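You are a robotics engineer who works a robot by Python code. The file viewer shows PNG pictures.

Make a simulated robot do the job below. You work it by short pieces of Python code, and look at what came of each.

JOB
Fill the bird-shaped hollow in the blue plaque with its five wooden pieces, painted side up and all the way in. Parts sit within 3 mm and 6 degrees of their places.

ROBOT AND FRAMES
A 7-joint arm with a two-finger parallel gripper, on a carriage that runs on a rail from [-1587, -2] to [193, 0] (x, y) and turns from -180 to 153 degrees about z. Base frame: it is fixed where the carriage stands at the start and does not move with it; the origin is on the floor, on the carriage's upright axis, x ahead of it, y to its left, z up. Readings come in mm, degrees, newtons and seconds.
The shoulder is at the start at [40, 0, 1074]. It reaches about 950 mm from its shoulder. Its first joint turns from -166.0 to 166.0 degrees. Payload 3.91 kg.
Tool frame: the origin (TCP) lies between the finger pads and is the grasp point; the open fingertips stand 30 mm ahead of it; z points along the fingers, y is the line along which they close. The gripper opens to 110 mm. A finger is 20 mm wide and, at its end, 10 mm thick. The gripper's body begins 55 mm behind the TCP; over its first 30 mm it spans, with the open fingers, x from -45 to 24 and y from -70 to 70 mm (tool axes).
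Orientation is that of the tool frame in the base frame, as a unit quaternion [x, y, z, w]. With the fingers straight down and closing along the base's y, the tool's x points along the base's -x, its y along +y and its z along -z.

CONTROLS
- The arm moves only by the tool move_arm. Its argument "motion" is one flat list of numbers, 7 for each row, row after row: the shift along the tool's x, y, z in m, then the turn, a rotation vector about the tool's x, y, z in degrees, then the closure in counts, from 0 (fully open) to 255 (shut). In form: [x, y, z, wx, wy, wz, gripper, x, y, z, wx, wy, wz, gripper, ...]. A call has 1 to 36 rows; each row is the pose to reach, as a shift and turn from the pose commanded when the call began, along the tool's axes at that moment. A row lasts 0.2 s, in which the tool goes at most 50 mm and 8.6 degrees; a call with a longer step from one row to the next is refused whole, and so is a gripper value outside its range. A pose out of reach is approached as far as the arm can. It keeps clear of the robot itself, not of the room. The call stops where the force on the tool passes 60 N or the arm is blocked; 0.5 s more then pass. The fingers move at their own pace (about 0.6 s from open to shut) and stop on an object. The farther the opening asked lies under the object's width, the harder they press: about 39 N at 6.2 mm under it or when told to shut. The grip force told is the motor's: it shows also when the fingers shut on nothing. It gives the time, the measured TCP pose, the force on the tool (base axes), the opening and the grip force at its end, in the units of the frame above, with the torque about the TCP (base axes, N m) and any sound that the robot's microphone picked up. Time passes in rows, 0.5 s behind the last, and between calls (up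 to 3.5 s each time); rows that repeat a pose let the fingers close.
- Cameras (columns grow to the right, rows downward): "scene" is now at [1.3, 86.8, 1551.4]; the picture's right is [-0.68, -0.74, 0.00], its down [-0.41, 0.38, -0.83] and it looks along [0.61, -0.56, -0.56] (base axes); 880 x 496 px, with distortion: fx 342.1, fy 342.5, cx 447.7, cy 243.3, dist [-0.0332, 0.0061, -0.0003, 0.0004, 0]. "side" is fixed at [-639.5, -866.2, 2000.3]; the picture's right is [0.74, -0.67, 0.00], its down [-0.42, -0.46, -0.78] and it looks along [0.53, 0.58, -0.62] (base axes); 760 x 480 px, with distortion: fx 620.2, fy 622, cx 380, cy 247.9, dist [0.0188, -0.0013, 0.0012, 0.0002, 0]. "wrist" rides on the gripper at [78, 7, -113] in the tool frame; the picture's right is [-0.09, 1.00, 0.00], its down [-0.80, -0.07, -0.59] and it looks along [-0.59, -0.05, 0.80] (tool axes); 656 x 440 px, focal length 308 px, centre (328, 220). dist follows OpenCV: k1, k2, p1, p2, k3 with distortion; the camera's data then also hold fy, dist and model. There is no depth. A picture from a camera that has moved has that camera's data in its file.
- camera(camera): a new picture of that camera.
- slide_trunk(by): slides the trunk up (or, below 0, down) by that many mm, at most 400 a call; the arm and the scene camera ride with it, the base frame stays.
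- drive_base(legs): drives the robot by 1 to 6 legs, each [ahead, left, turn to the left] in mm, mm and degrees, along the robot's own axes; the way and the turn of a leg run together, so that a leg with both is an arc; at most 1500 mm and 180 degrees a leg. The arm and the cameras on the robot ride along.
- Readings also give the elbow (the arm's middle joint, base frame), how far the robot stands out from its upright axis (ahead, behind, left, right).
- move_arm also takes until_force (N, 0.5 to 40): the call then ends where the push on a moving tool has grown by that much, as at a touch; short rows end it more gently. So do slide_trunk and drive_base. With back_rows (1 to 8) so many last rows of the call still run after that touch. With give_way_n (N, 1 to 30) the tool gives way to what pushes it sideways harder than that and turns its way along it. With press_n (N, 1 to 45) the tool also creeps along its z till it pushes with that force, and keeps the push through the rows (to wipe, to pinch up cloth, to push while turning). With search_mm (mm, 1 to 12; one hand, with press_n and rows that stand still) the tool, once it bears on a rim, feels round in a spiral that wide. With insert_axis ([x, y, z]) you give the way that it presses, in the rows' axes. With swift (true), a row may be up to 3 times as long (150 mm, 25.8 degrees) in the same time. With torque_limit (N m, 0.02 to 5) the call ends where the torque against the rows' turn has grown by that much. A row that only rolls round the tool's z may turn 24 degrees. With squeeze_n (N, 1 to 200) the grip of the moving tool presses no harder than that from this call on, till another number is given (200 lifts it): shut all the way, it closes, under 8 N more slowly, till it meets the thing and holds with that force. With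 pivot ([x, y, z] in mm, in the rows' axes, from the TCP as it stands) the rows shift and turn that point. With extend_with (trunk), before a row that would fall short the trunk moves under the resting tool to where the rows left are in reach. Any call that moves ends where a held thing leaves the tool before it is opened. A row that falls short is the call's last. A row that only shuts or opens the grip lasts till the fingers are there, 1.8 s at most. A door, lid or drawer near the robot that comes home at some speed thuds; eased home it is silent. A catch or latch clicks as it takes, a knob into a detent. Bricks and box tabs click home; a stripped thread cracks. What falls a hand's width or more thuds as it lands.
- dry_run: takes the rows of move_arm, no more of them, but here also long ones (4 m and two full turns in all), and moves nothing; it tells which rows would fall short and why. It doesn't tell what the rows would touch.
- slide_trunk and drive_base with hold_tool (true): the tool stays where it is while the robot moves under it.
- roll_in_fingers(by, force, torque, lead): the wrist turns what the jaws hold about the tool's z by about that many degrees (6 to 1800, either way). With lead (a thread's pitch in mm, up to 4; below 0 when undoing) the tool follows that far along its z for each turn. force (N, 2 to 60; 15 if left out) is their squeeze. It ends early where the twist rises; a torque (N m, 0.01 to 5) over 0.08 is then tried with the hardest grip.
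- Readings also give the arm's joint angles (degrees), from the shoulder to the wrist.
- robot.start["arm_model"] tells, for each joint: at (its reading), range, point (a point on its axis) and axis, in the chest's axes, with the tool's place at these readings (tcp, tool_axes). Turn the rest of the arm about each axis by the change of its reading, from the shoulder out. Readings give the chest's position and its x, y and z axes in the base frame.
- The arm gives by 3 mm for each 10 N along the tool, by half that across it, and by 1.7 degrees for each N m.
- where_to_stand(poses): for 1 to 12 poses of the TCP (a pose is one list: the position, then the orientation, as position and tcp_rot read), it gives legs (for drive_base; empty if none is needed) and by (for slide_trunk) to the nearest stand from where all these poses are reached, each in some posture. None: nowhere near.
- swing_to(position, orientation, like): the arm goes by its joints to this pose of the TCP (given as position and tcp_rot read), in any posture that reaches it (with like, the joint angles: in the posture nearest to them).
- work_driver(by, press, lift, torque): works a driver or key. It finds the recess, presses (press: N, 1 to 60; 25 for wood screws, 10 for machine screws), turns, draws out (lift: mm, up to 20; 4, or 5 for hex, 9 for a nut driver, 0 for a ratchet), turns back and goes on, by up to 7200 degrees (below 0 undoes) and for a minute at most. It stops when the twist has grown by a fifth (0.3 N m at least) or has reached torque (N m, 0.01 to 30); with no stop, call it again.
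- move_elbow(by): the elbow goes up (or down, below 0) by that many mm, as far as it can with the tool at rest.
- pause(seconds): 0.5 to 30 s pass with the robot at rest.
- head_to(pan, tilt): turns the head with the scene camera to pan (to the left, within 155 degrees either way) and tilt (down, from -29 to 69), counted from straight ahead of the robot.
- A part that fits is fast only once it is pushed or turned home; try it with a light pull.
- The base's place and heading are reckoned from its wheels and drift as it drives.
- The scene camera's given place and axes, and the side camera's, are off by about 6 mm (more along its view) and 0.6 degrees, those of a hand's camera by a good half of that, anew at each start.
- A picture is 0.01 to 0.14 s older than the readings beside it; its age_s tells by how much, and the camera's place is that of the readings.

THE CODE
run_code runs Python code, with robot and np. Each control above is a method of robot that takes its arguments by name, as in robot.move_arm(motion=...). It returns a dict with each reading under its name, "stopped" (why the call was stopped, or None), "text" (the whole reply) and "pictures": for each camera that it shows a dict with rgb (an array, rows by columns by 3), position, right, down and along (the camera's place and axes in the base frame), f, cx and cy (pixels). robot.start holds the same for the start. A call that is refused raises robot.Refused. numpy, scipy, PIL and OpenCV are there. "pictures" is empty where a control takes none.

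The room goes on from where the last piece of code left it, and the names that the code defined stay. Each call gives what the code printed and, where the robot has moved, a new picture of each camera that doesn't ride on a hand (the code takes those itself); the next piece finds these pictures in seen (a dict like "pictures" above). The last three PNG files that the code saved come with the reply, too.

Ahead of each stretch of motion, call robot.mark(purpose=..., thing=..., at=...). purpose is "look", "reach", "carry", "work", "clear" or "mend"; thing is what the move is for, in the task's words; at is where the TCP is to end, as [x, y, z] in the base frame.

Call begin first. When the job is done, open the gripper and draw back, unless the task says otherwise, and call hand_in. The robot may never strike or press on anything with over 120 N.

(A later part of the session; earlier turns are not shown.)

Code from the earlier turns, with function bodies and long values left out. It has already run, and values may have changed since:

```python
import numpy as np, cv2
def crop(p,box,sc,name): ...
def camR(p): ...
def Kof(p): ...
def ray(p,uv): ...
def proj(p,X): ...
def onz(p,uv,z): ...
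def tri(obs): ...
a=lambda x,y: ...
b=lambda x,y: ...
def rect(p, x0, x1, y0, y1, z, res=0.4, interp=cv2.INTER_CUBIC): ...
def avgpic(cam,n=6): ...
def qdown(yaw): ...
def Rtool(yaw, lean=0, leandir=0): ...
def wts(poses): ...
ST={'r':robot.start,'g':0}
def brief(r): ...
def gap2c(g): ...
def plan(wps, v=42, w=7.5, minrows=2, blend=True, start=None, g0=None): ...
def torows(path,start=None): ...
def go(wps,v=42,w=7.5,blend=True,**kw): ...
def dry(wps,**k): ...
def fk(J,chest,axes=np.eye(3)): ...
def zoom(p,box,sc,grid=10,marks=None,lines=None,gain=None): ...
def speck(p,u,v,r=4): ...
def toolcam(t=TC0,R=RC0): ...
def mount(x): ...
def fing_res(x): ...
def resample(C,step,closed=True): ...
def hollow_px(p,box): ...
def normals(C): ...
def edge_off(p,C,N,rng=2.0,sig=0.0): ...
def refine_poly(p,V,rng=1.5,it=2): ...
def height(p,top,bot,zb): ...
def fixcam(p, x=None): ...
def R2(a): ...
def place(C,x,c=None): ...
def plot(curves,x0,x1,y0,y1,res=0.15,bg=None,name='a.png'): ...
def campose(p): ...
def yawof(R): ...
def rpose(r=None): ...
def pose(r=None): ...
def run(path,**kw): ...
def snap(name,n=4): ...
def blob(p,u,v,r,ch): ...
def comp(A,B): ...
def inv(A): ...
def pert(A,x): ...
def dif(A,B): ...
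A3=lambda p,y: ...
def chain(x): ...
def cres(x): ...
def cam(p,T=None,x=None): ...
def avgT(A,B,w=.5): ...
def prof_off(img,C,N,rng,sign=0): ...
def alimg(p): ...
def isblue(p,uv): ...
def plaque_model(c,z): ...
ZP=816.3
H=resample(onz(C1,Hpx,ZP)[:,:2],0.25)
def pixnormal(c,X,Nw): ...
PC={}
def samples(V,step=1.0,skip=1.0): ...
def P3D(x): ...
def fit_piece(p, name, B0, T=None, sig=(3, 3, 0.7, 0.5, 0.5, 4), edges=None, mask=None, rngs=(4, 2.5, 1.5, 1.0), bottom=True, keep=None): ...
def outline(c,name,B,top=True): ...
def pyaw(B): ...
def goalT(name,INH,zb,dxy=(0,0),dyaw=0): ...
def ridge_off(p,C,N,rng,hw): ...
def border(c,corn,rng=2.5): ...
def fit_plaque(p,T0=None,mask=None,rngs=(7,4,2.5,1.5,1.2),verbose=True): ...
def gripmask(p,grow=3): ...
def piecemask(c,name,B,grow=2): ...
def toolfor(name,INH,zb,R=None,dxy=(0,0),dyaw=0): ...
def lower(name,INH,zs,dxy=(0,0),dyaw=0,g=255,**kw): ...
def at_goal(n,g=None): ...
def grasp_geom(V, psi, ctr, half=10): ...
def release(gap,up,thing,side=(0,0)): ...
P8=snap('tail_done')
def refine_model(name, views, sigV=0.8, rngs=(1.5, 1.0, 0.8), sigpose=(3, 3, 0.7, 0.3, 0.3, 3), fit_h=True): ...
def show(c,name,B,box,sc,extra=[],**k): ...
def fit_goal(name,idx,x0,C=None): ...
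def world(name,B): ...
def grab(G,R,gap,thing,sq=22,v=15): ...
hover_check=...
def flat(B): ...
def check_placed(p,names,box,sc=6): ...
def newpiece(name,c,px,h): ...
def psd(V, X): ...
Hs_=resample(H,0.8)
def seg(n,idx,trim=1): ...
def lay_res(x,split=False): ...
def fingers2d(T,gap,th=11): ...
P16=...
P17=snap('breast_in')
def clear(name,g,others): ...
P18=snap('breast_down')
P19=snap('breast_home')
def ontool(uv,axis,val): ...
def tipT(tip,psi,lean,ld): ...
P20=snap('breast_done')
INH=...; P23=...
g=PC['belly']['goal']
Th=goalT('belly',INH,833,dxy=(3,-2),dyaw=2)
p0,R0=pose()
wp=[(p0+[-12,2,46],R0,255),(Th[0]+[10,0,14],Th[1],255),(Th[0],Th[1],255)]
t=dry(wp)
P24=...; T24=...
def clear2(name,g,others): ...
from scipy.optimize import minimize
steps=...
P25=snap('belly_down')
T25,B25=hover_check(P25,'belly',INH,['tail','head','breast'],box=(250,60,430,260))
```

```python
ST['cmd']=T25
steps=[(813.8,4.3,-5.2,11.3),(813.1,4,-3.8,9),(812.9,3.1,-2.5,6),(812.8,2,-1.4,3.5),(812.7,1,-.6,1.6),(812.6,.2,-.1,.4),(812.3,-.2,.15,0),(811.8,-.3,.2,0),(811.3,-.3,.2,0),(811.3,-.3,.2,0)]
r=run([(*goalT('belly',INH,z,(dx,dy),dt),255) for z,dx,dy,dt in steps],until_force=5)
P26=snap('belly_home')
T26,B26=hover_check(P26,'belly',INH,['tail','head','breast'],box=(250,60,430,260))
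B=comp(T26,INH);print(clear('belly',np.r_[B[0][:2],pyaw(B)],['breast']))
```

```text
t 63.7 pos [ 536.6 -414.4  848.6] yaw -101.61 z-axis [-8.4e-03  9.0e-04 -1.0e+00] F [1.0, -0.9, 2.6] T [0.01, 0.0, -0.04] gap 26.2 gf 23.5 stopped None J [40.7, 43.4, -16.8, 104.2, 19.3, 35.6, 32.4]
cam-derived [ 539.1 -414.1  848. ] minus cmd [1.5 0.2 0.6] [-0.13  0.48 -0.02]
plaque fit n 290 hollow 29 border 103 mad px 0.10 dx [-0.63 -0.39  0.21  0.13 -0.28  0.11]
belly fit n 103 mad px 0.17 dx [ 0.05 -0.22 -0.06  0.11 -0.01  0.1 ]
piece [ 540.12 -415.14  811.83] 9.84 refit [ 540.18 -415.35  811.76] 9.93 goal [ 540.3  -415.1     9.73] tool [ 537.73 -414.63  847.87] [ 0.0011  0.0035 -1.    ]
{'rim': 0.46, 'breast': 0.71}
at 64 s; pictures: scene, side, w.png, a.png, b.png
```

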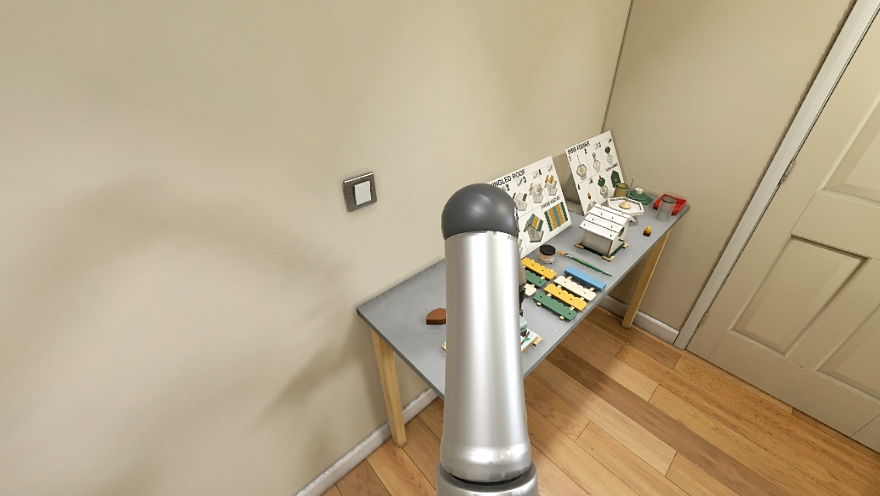

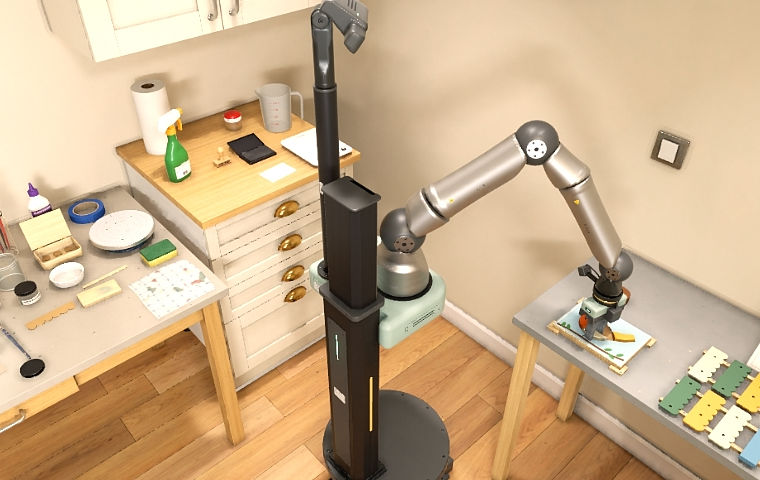

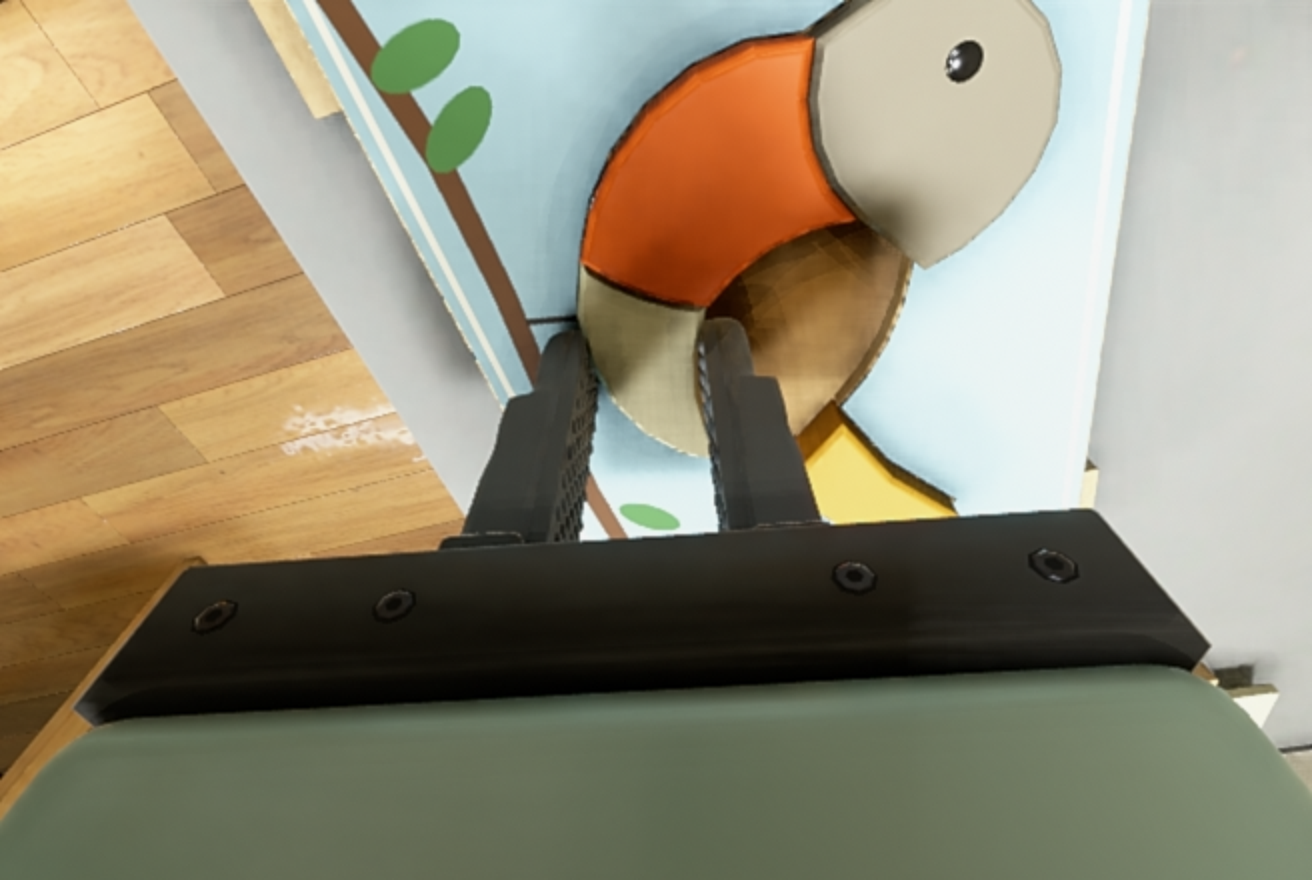

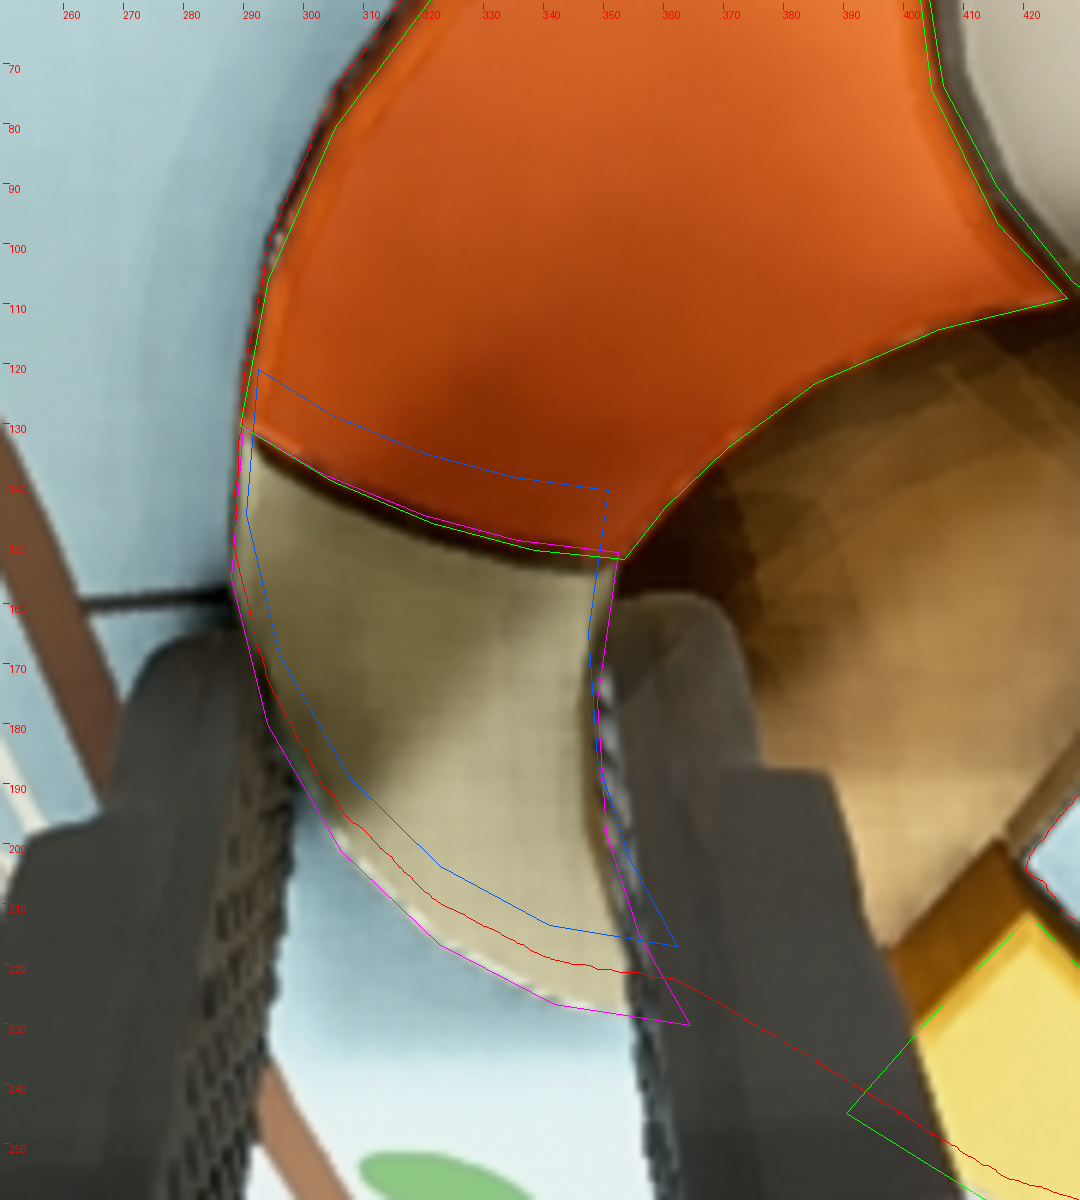

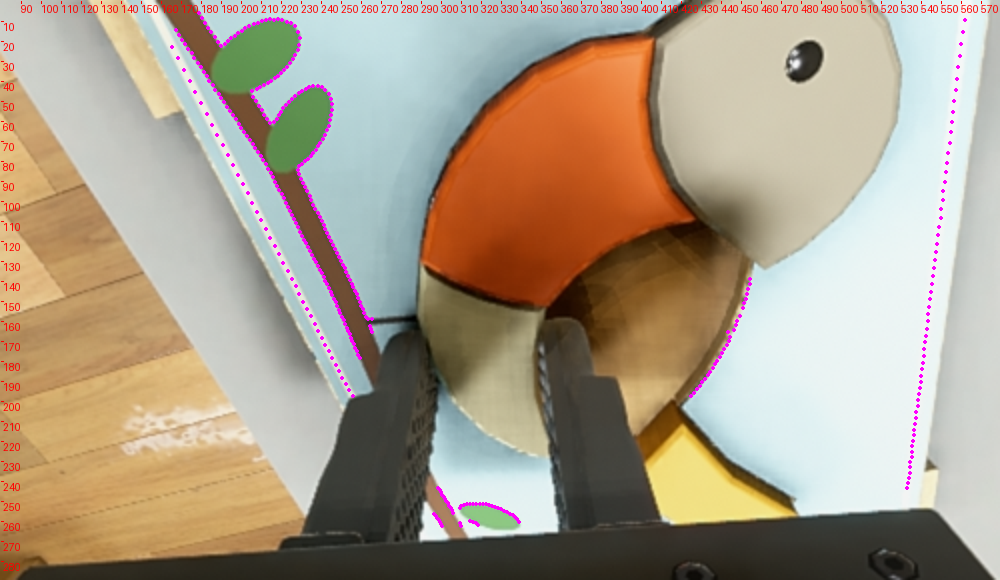

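```python
PC['belly']['B']=P3D([540.12,-415.2,812,0,0,9.85]);INHbelly=INH
def fixz(p,n,B0=None,h=None,mask=None,edges=None,bottom=False):
    h0=PC[n]['h']
    if h: PC[n]['h']=h
    import io,contextlib
    with contextlib.redirect_stdout(io.StringIO()):
        B=fit_piece(p,n,B0 or PC[n]['B'],sig=(2,2,.01,.01,.01,2),rngs=(2,1.2,.8),bottom=bottom,mask=gripmask(p,2) if mask is None else mask,edges=edges)
    PC[n]['h']=h0;return B
for p in (P8,P16,P17,P18,P19,P20,P24,P26):
    s_=p['name']
    for h in (12.8,12.2):
        B=fixz(p,'tail',h=h);s_+='  h%.1f %s %.1f n%d'%(h,B[0][:2].round(2),pyaw(B),len(p['pused']))
    print(s_)
for p in (P20,P24,P25,P26):
    for n in ('head','breast'):
        B=fixz(p,n);print(p['name'],n,B[0][:2].round(2),round(pyaw(B),1),len(p['pused']))
c=cam(P20);show(c,'tail',PC['tail']['B'],(100,95,220,195),9,[(proj(c,np.c_[H,np.full(len(H),ZP)]),(255,0,0))]).save('a.png')
c=cam(P24);show(c,'tail',PC['tail']['B'],(375,165,475,265),9,[(proj(c,np.c_[H,np.full(len(H),ZP)]),(255,0,0))]).save('b.png')
others=['head','breast','belly','tail']
gw=PC['wing']['goal']
o=minimize(lambda x:-clear2('wing',gw+x,others).min(),[0,0,0],method='Nelder-Mead',options=dict(xatol=.01,fatol=.005,initial_simplex=np.vstack([np.zeros(3),np.eye(3)*.5])));print(o.x.round(2),clear2('wing',gw+o.x,others).round(2))
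```

```text
tail_done  h12.8 [ 587.47 -471.64] 118.8 n192  h12.2 [ 587.34 -471.43] 118.8 n192
breast_hover  h12.8 [ 586.45 -470.75] 118.8 n192  h12.2 [ 586.82 -471.07] 118.8 n192
breast_in  h12.8 [ 586.44 -470.72] 118.9 n192  h12.2 [ 586.82 -471.07] 118.9 n192
breast_down  h12.8 [ 586.47 -470.75] 118.8 n192  h12.2 [ 586.87 -471.09] 118.8 n192
breast_home  h12.8 [ 586.44 -470.68] 118.9 n192  h12.2 [ 586.85 -471.05] 118.9 n191
breast_done  h12.8 [ 586.49 -470.77] 118.8 n192  h12.2 [ 586.83 -471.09] 118.8 n192
belly_hover  h12.8 [ 586.78 -470.51] 118.8 n113  h12.2 [ 586.96 -471.09] 118.8 n113
belly_home  h12.8 [ 586.73 -470.59] 118.7 n76  h12.2 [ 586.81 -471.05] 118.7 n77
breast_done head [ 606.82 -374.44] -173.5 157
breast_done breast [ 563.54 -377.24] 64.1 190
belly_hover head [ 606.36 -374.26] -170.8 149
belly_hover breast [ 563.86 -377.15] 63.9 185
belly_down head [ 606.41 -374.63] -173.9 168
belly_down breast [ 563.74 -377.22] 63.9 175
belly_home head [ 606.18 -374.61] -172.8 146
belly_home breast [ 563.77 -377.17] 64.0 178
[-0.06  0.73 -0.35] [0.46 0.48 0.47 0.46 0.45]
at 64 s; pictures: a.png, b.png
```

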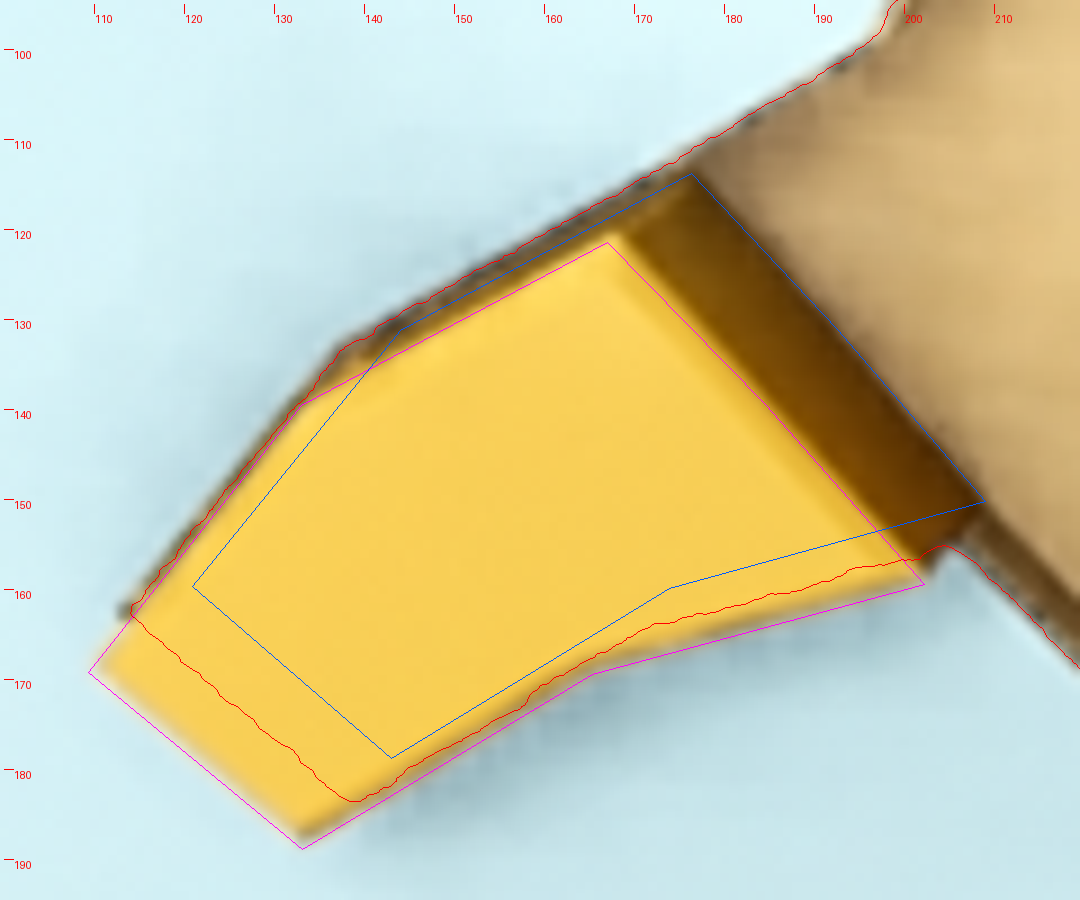

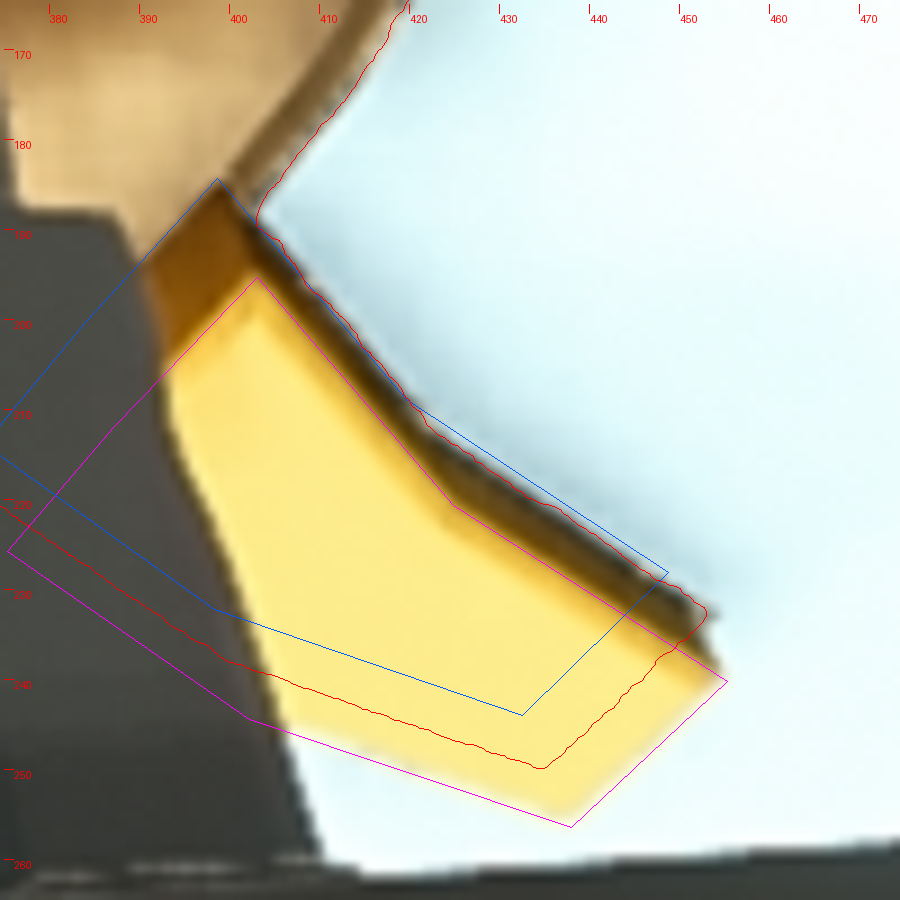

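```python
PC['tail']['h']=12.1;PC['tail']['B']=P3D([587.05,-471.2,811.9,0,0,118.8])
PC['head']['B']=P3D([606.5,-374.5,812,0,0,-173.3]);PC['breast']['B']=P3D([563.7,-377.2,812,0,0,64.05])
ST['cmd']=(T26[0]+[0,0,-.6],T26[1])
release(39,36,'cream belly piece')
P27=snap('belly_done')
out=check_placed(P27,['belly','breast','head','tail'],(270,0,500,260),4)
Wg=at_goal('wing')
for psi in (60,64,68,72):
    for sft in (0,2,4,6):
        u=np.array([np.cos(np.radians(psi)),np.sin(np.radians(psi))]);gg=grasp_geom(Wg,psi,gw[:2]+u*sft);T=(np.r_[gg[0],855],Rtool(psi))
        print(psi,sft,gg[0].round(1),round(gg[1],2),np.array(gg[2:]).tolist(),[min(psd(world('breast',PC['breast']['B']),resample(f,.5)).min() for f in fingers2d(T,g_)).round(1) for g_ in (gg[1],gg[1]+10)])
```

```text
t 65.2 pos [ 538.7 -413.3  880.5] yaw -101.61 z-axis [-8.4e-03  9.0e-04 -1.0e+00] F [-0.1, -0.5, 0.6] T [0.01, 0.03, 0.01] gap 39.1 gf 0.1 stopped None J [39.3, 39.8, -18.4, 104.2, 18.0, 39.2, 33.6]
cam-derived [ 538.9 -411.8  883.2] minus cmd [ 1.2  2.9 -0.1] [-0.02  0.55  0.03]
plaque fit n 470 hollow 27 border 140 mad px 0.10 dx [ 0.96 -0.58 -1.38  0.02 -0.12  0.04]
belly fit n 186 mad px 0.16 dx [-0.53  0.16 -1.55  2.34  0.37 -1.16]
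   belly [ 539.59 -415.04  810.45] 8.69 goal [ 540.3  -415.1     9.73]
breast fit n 188 mad px 0.15 dx [-0.18  0.31  1.11  0.39  1.63 -0.25]
   breast [ 563.52 -376.89  813.11] 63.8 goal [ 563.87 -377.5    63.98]
head fit n 149 mad px 0.21 dx [-0.73  0.75  1.84  2.31  0.42  0.28]
   head [ 605.77 -373.75  813.84] -173.02 goal [ 606.41 -374.18 -173.29]
tail fit n 82 mad px 0.03 dx [ 0.12 -0.    0.21 -0.03  0.05  0.04]
   tail [ 587.17 -471.2   812.11] 118.84 goal [ 587.22 -471.92  118.78]
60 0 [ 572.2 -421.7] 46.39 [[7.4, 10.0], [4.3, 9.8]] [np.float64(0.0), np.float64(0.0)]
60 2 [ 573.1 -420. ] 46.42 [[5.8, 8.9], [2.3, 9.2]] [np.float64(-2.0), np.float64(-2.0)]
60 4 [ 574.1 -418.2] 46.42 [[3.8, 6.9], [0.3, 7.2]] [np.float64(-4.0), np.float64(-4.0)]
60 6 [ 575.1 -416.5] 46.42 [[1.8, 4.9], [-1.7, 5.2]] [np.float64(-6.0), np.float64(-6.0)]
64 0 [ 572.7 -422.1] 46.05 [[3.5, 9.9], [4.6, 9.9]] [np.float64(2.3), np.float64(2.3)]
64 2 [ 573.5 -420.3] 46.14 [[3.5, 9.9], [2.6, 9.9]] [np.float64(0.3), np.float64(0.3)]
64 4 [ 574.4 -418.5] 46.14 [[1.5, 8.6], [0.6, 9.9]] [np.float64(-1.7), np.float64(-1.7)]
64 6 [ 575.3 -416.7] 46.14 [[-0.5, 6.6], [-1.4, 9.9]] [np.float64(-3.7), np.float64(-3.7)]
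68 0 [ 573.2 -422.4] 46.2 [[0.4, 10.0], [4.8, 10.0]] [np.float64(4.4), np.float64(4.4)]
68 2 [ 574.  -420.6] 46.31 [[-1.6, 10.0], [4.6, 10.0]] [np.float64(2.4), np.float64(2.4)]
68 4 [ 574.8 -418.7] 46.42 [[-3.6, 9.8], [4.6, 10.0]] [np.float64(0.4), np.float64(0.4)]
68 6 [ 575.6 -416.9] 46.48 [[-5.6, 7.8], [3.6, 10.0]] [np.float64(-1.6), np.float64(-1.6)]
72 0 [ 573.7 -422.6] 46.84 [[1.0, 6.8], [7.6, 10.0]] [np.float64(6.0), np.float64(6.5)]
72 2 [ 574.4 -420.8] 47.09 [[-1.0, 4.8], [7.6, 10.0]] [np.float64(4.0), np.float64(4.5)]
72 4 [ 575.1 -418.9] 47.27 [[-3.0, 2.8], [7.0, 10.0]] [np.float64(2.0), np.float64(2.5)]
72 6 [ 575.8 -417. ] 47.27 [[-5.0, 0.8], [5.0, 10.0]] [np.float64(0.0), np.float64(0.5)]
at 65 s; pictures: scene, side, w.png, a.png
```

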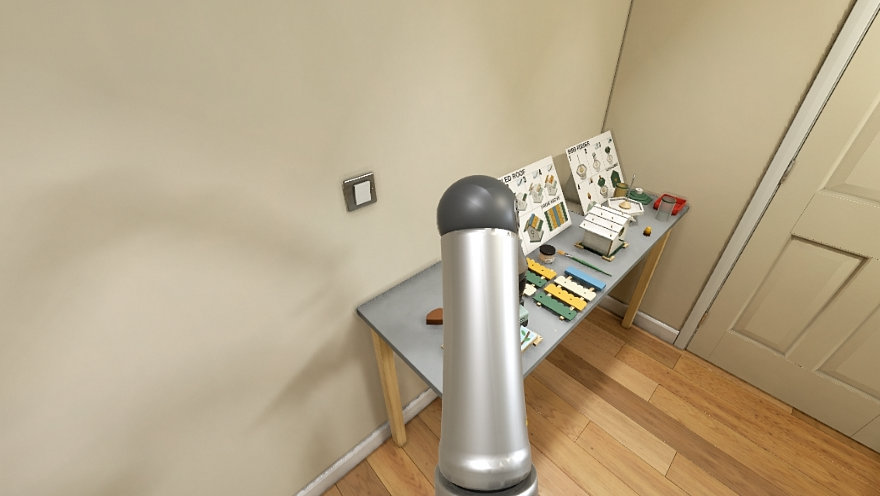

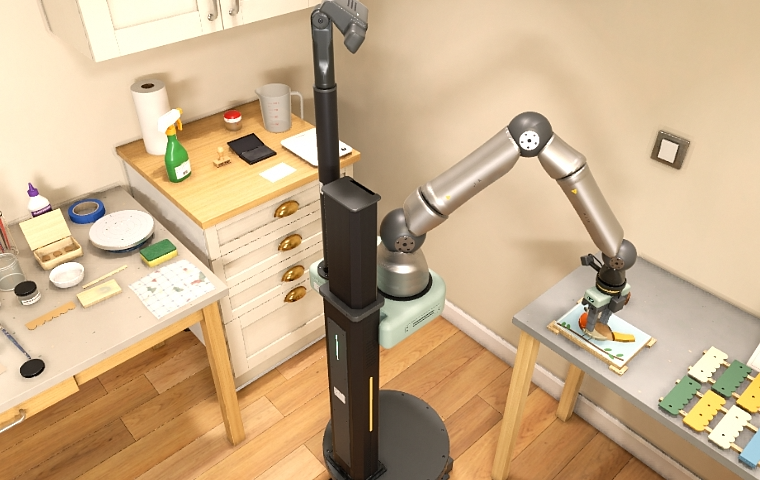

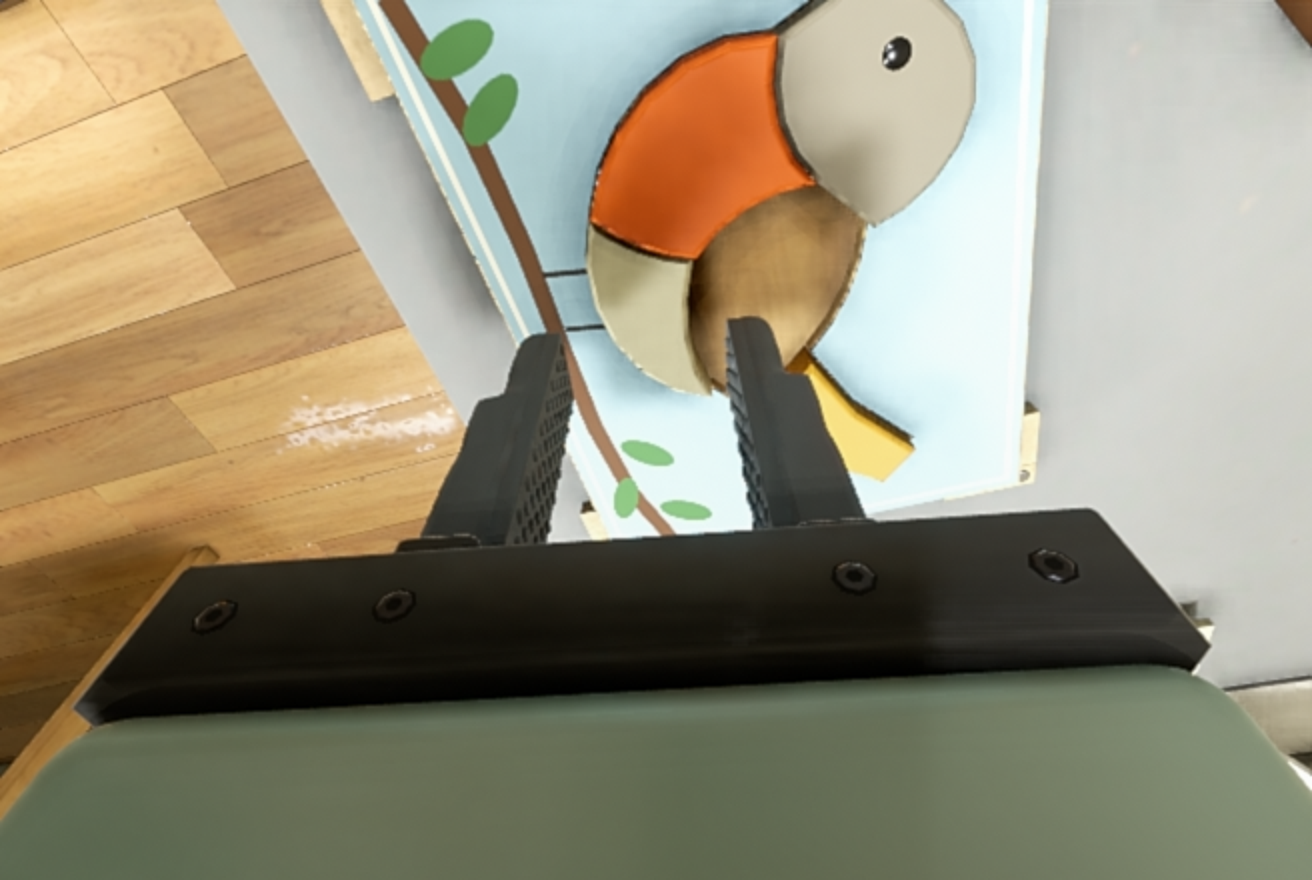

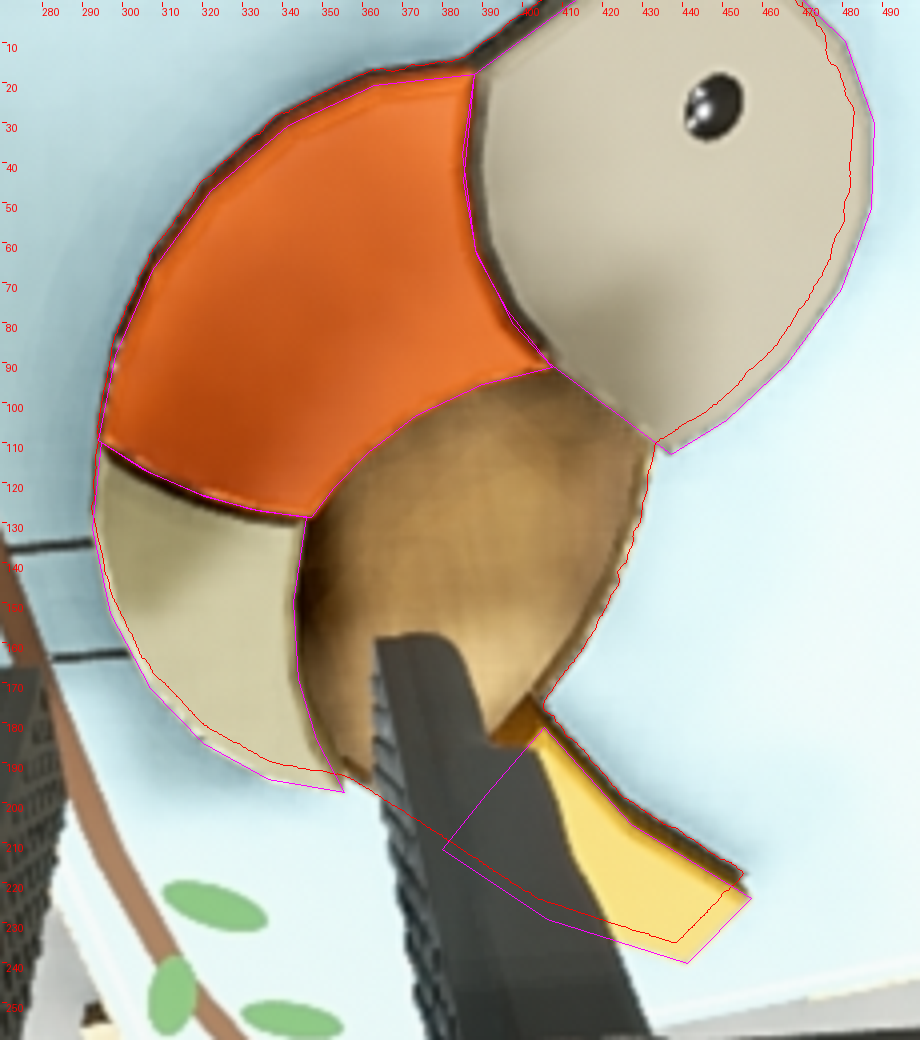

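```python
psi=66;u=np.array([np.cos(np.radians(psi)),np.sin(np.radians(psi))]);gg=grasp_geom(Wg,psi,gw[:2]+u*0.7);print(gg)
REL=comp(inv(P3D([gw[0],gw[1],812,0,0,gw[2]])),(np.r_[gg[0],812+43.4],Rtool(psi)))
Tw=comp(P3D([737.8,-371,800,0,0,0.1]),REL);print(Tw[0],yawof(Tw[1]))
ST['cmd']=avgT(P27['T'],campose(P27),.4)
robot.mark(purpose='reach',thing='brown wing piece',at=[float(x) for x in Tw[0]])
go([(Tw[0]+[-30,-6,38],Tw[1],gap2c(62)),(Tw[0]+[0,0,22],Tw[1],gap2c(62))])
P28=snap('wing_pre');P28['T']=avgT(P28['cmd'],campose(P28),.5);C28=cam(P28)
B28=fit_piece(P28,'wing',P3D([737.8,-371,800,0,0,0.1]),mask=gripmask(P28,1),sig=(4,4,.7,.1,.1,3),rngs=(7,4,2,1));print(B28[0])
show(C28,'wing',B28,(250,85,410,245),6).save('b.png')
```

```text
(array([ 573.26680466, -421.65018897]), np.float64(45.99580483819966), (np.float64(-0.3), np.float64(9.8)), (np.float64(3.9), np.float64(9.9)))
[ 738.30987812 -371.97443494  843.4       ] -112.84797132184075
t 67.3 pos [ 737.4 -375.4  862.9] yaw -113.16 z-axis [-2.8e-03  6.0e-04 -1.0e+00] F [-0.1, 0.1, 0.7] T [0.01, -0.01, 0.02] gap 61.9 gf 0.1 stopped None J [24.0, 55.4, -20.9, 76.4, 21.7, 52.3, 63.0]
cam-derived [ 739.  -375.6  863. ] minus cmd [ 0.7 -3.7 -2.4] [ 0.03  0.28 -0.31]
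wing fit n 255 mad px 0.10 dx [-0.22  1.67  0.09  0.02 -0.03  0.41]
[ 737.5787751  -369.33346061  800.09442878]
at 67 s; pictures: scene, side, w.png, b.png
```

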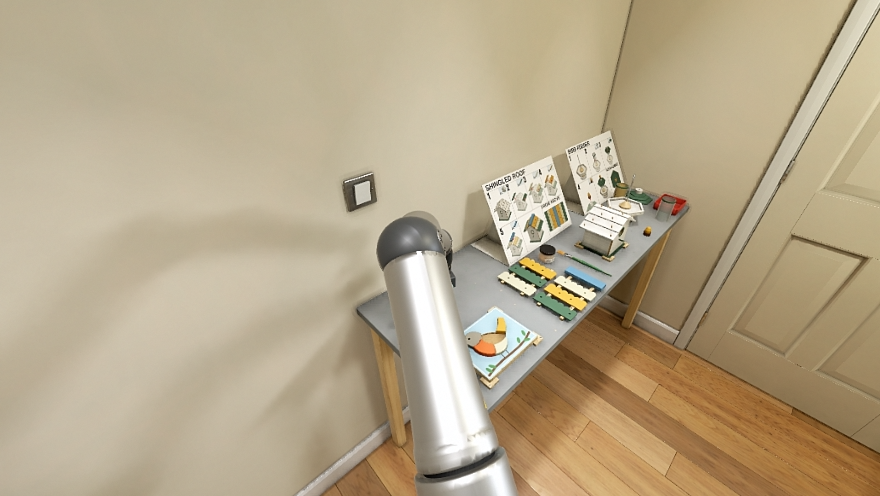

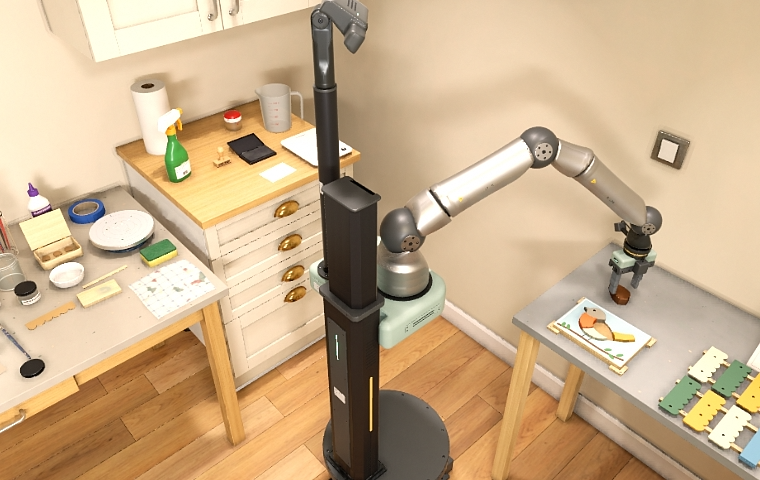

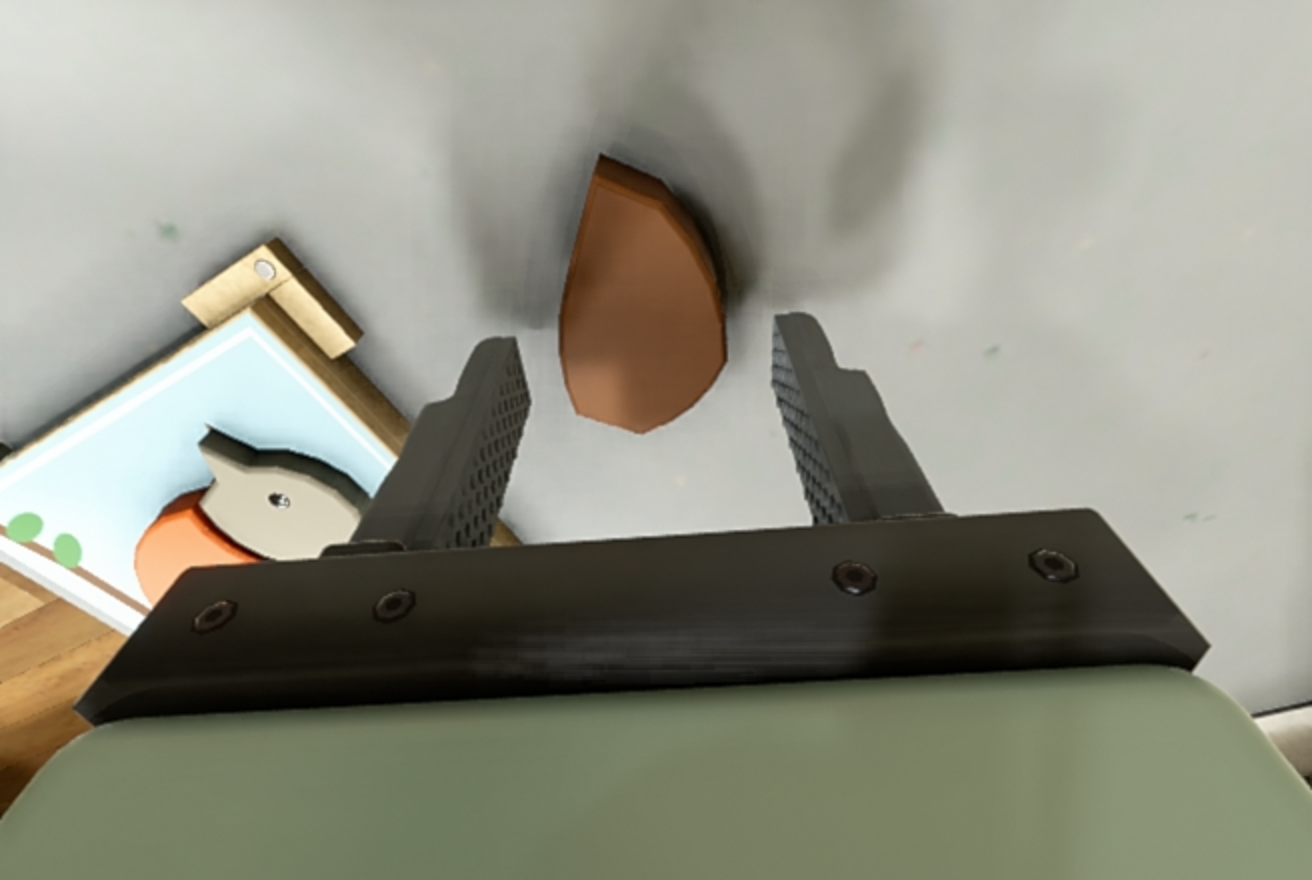

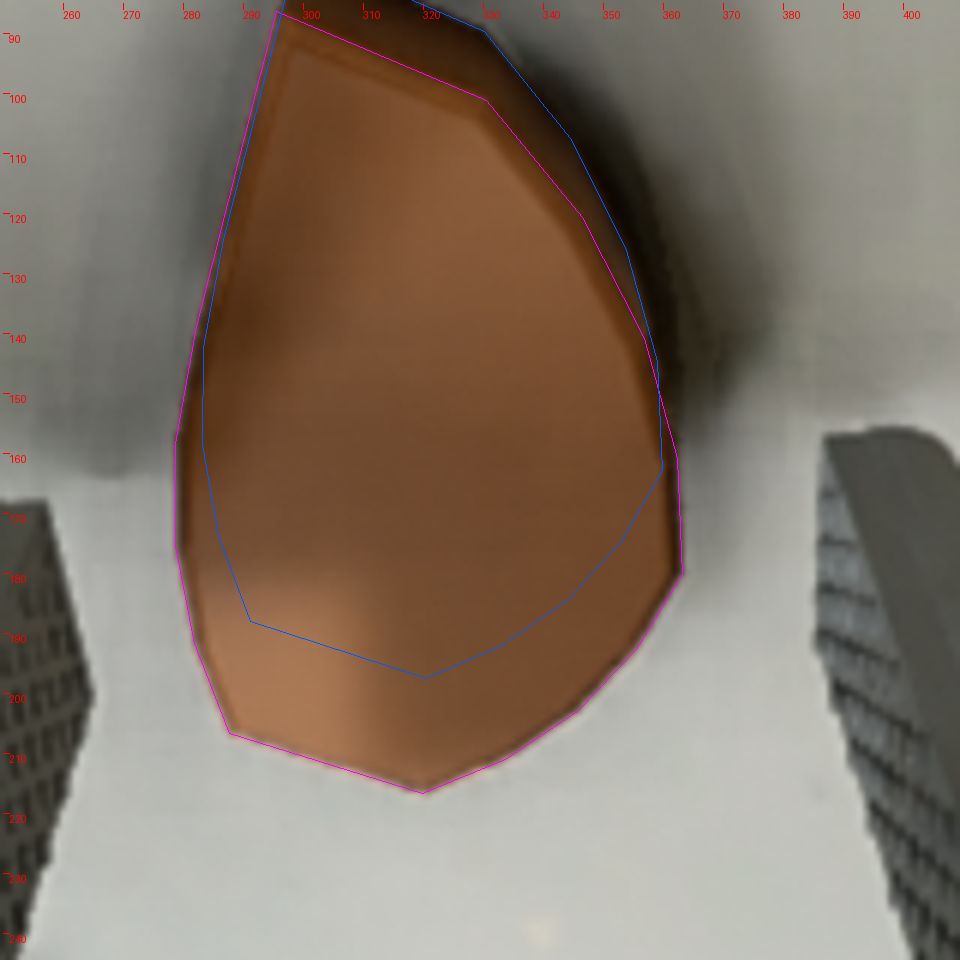

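```python
Tw=comp(flat(B28),REL);print(Tw[0],yawof(Tw[1]))
ST['cmd']=P28['T']
grab(Tw[0],Tw[1],58,'brown wing piece',sq=35)
P29=snap('wing_grip');P29['T']=avgT(P29['cmd'],campose(P29),.3);C29=cam(P29)
B29=fit_piece(P29,'wing',flat(B28),mask=gripmask(P29,1),sig=(3,3,.7,.1,.1,4),rngs=(4,2,1))
show(C29,'wing',B29,(255,75,395,245),6).save('a.png')
INH=comp(inv(P29['T']),B29);print(INH[0].round(2))
Tg=goalT('wing',INH,812);print(Tg[0],[min(psd(world('breast',PC['breast']['B']),resample(f,.5)).min() for f in fingers2d(Tg,g_)).round(1) for g_ in (46,56)])
```

```text
[ 738.09557594 -370.30424176  843.49442878] -112.44015991499055
t 69.1 pos [ 736.8 -372.   844. ] yaw -112.59 z-axis [ 0.  0. -1.] F [-0.2, 0.4, -0.1] T [-0.02, -0.02, 0.0] gap 44.6 gf 34.2 stopped None J [24.1, 56.8, -20.3, 77.0, 22.1, 50.2, 62.2]
  >> ['mean force: [0.12, 0.06, -0.21]']
cam-derived [ 737.6 -370.8  845.7] minus cmd [-0.5 -0.5  2.2] [-0.02  0.15 -0.13]
wing fit n 200 mad px 0.10 dx [-0.07  0.32 -0.46  0.02 -0.02 -0.03]
[ 1.18 -0.92 44.53]
[ 573.34041654 -421.20470164  856.52853447] [np.float64(2.2), np.float64(2.2)]
at 69 s; pictures: scene, side, w.png, a.png
```

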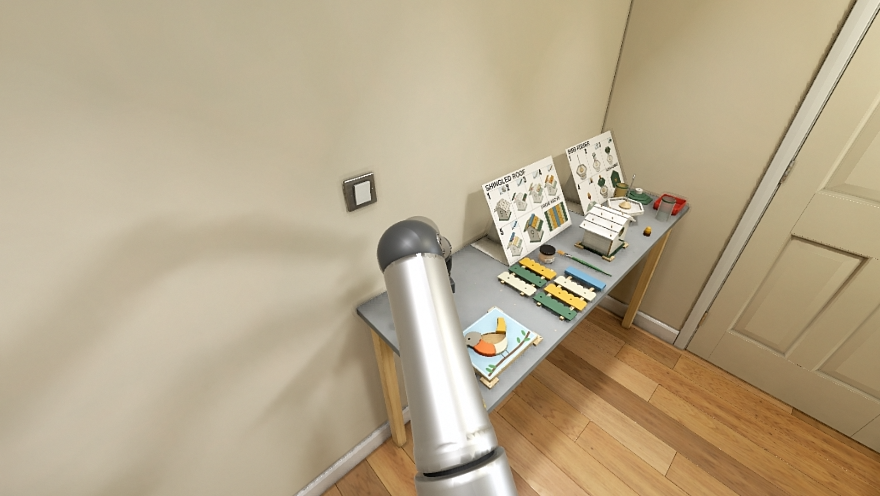

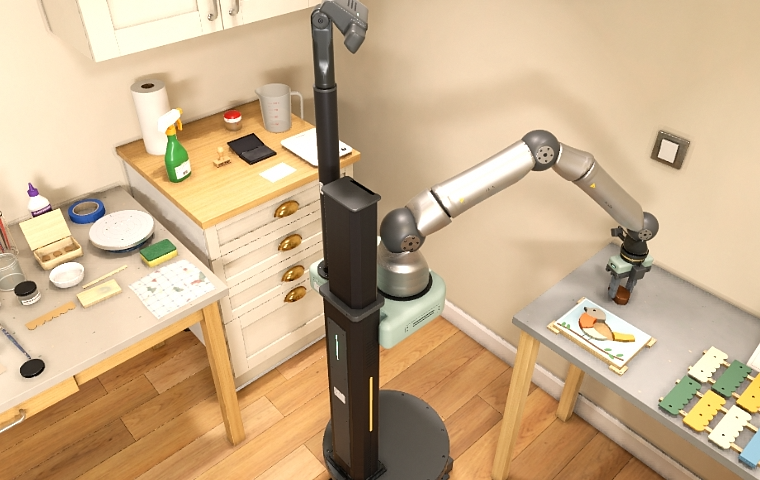

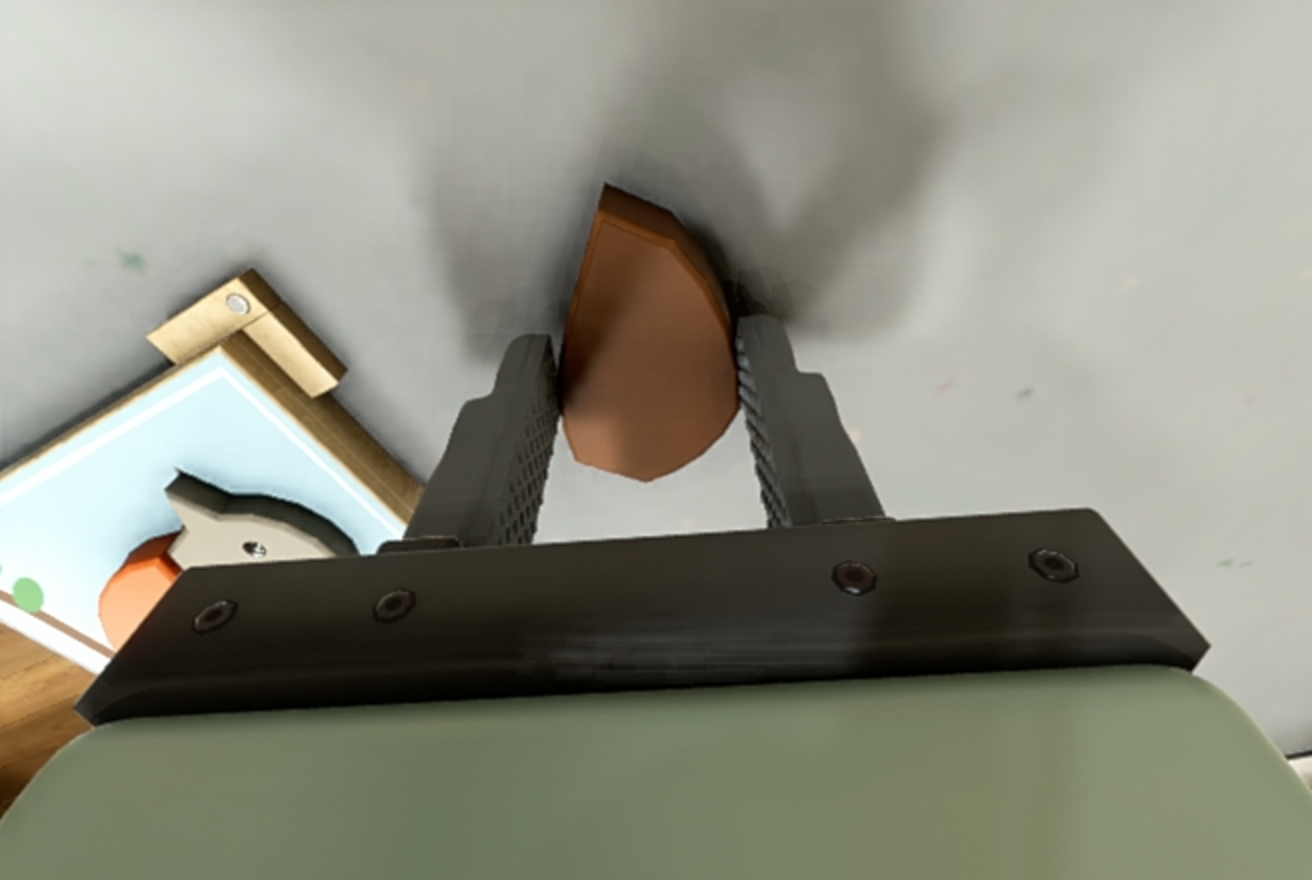

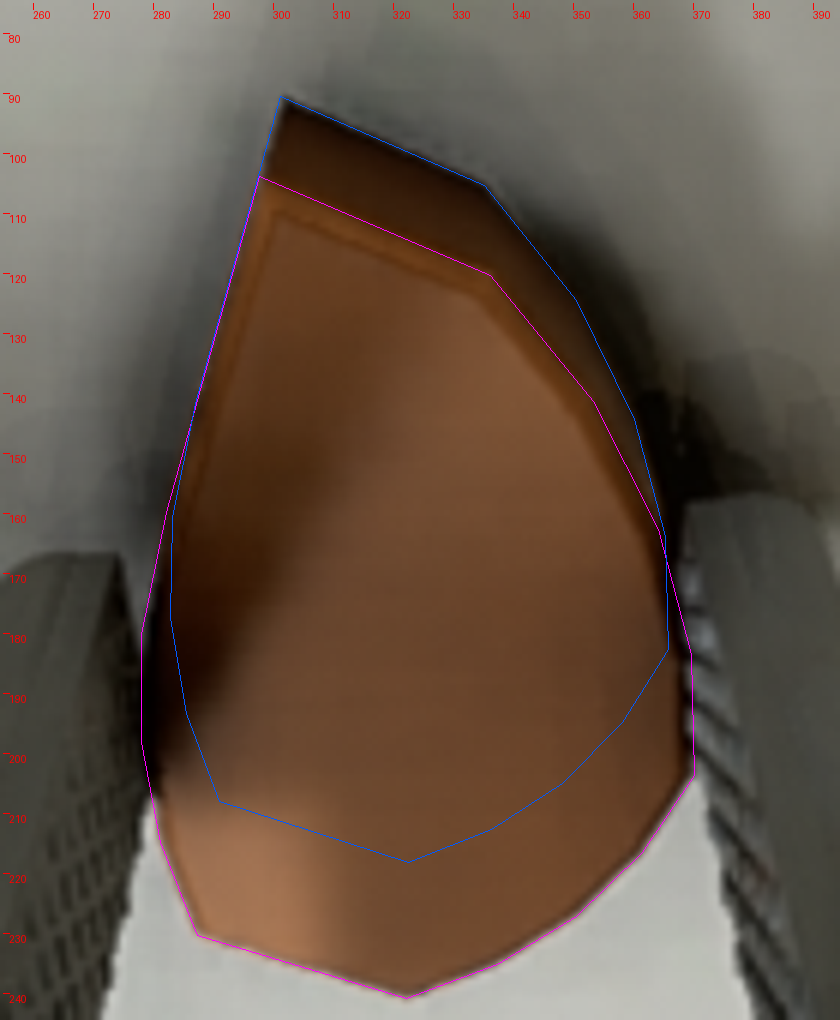

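```python
others=['head','breast','belly','tail']
o=minimize(lambda x:-clear2('wing',gw+x,others).min(),[0,.5,-.3],method='Nelder-Mead',options=dict(xatol=.01,fatol=.005,initial_simplex=np.array([0,.5,-.3])+np.vstack([np.zeros(3),np.eye(3)*.4])));print(o.x.round(2),clear2('wing',gw+o.x,others).round(2))
PC['wing']['goal']=gw+o.x
ST['cmd']=P29['T'];p0,R0=pose()
Th=goalT('wing',INH,831.5);print(Th[0].round(1),yawof(Th[1]))
mid=(p0+Th[0])/2;mid[2]=890
wp=[(p0+[0,0,42],R0,255),(mid,Rtool((yawof(R0)+yawof(Th[1]))/2),255),(Th[0]+[0,0,12],Th[1],255),(Th[0],Th[1],255)]
t=dry(wp,w=8.2);print(t,len(plan(wp,w=8.2)))
if t.startswith('every'):
    robot.mark(purpose='carry',thing='brown wing piece',at=[float(x) for x in goalT('wing',INH,812)[0]])
    go(wp,w=8.2)
    P30=snap('wing_hover')
    T30,B30=hover_check(P30,'wing',INH,others,box=(235,65,415,265))
```

```text
[-0.15  0.46 -0.25] [0.46 0.49 0.68 0.46 0.46]
[ 573.2 -420.7  876. ] 65.74102133402948
every row is in reach 25
t 74.6 pos [ 571.3 -421.7  874.9] yaw 65.41 z-axis [ 0.0011 -0.0017 -1.    ] F [-0.9, 0.4, 0.0] T [-0.04, 0.0, 0.01] gap 44.6 gf 35.0 stopped None J [66.6, 43.6, 21.2, 98.7, -22.1, 41.7, -99.8]
cam-derived [ 572.2 -422.   876. ] minus cmd [-1.  -1.3 -0.1] [-0.13  0.07 -0.28]
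plaque fit n 361 hollow 10 border 117 mad px 0.10 dx [ 0.48 -1.19  0.22 -0.32  0.02 -0.03]
wing fit n 197 mad px 0.22 dx [-0.32 -0.22  0.49 -0.03  0.86 -0.05]
piece [ 573.53 -424.31  831.7 ] 178.53 refit [ 573.21 -424.53  832.19] 178.48 goal [ 573.6  -422.17  178.7 ] tool [ 573.17 -422.58  876.22] [ 2.0e-04 -6.3e-03 -1.0e+00]
at 75 s; pictures: scene, side, w.png, a.png, b.png
```

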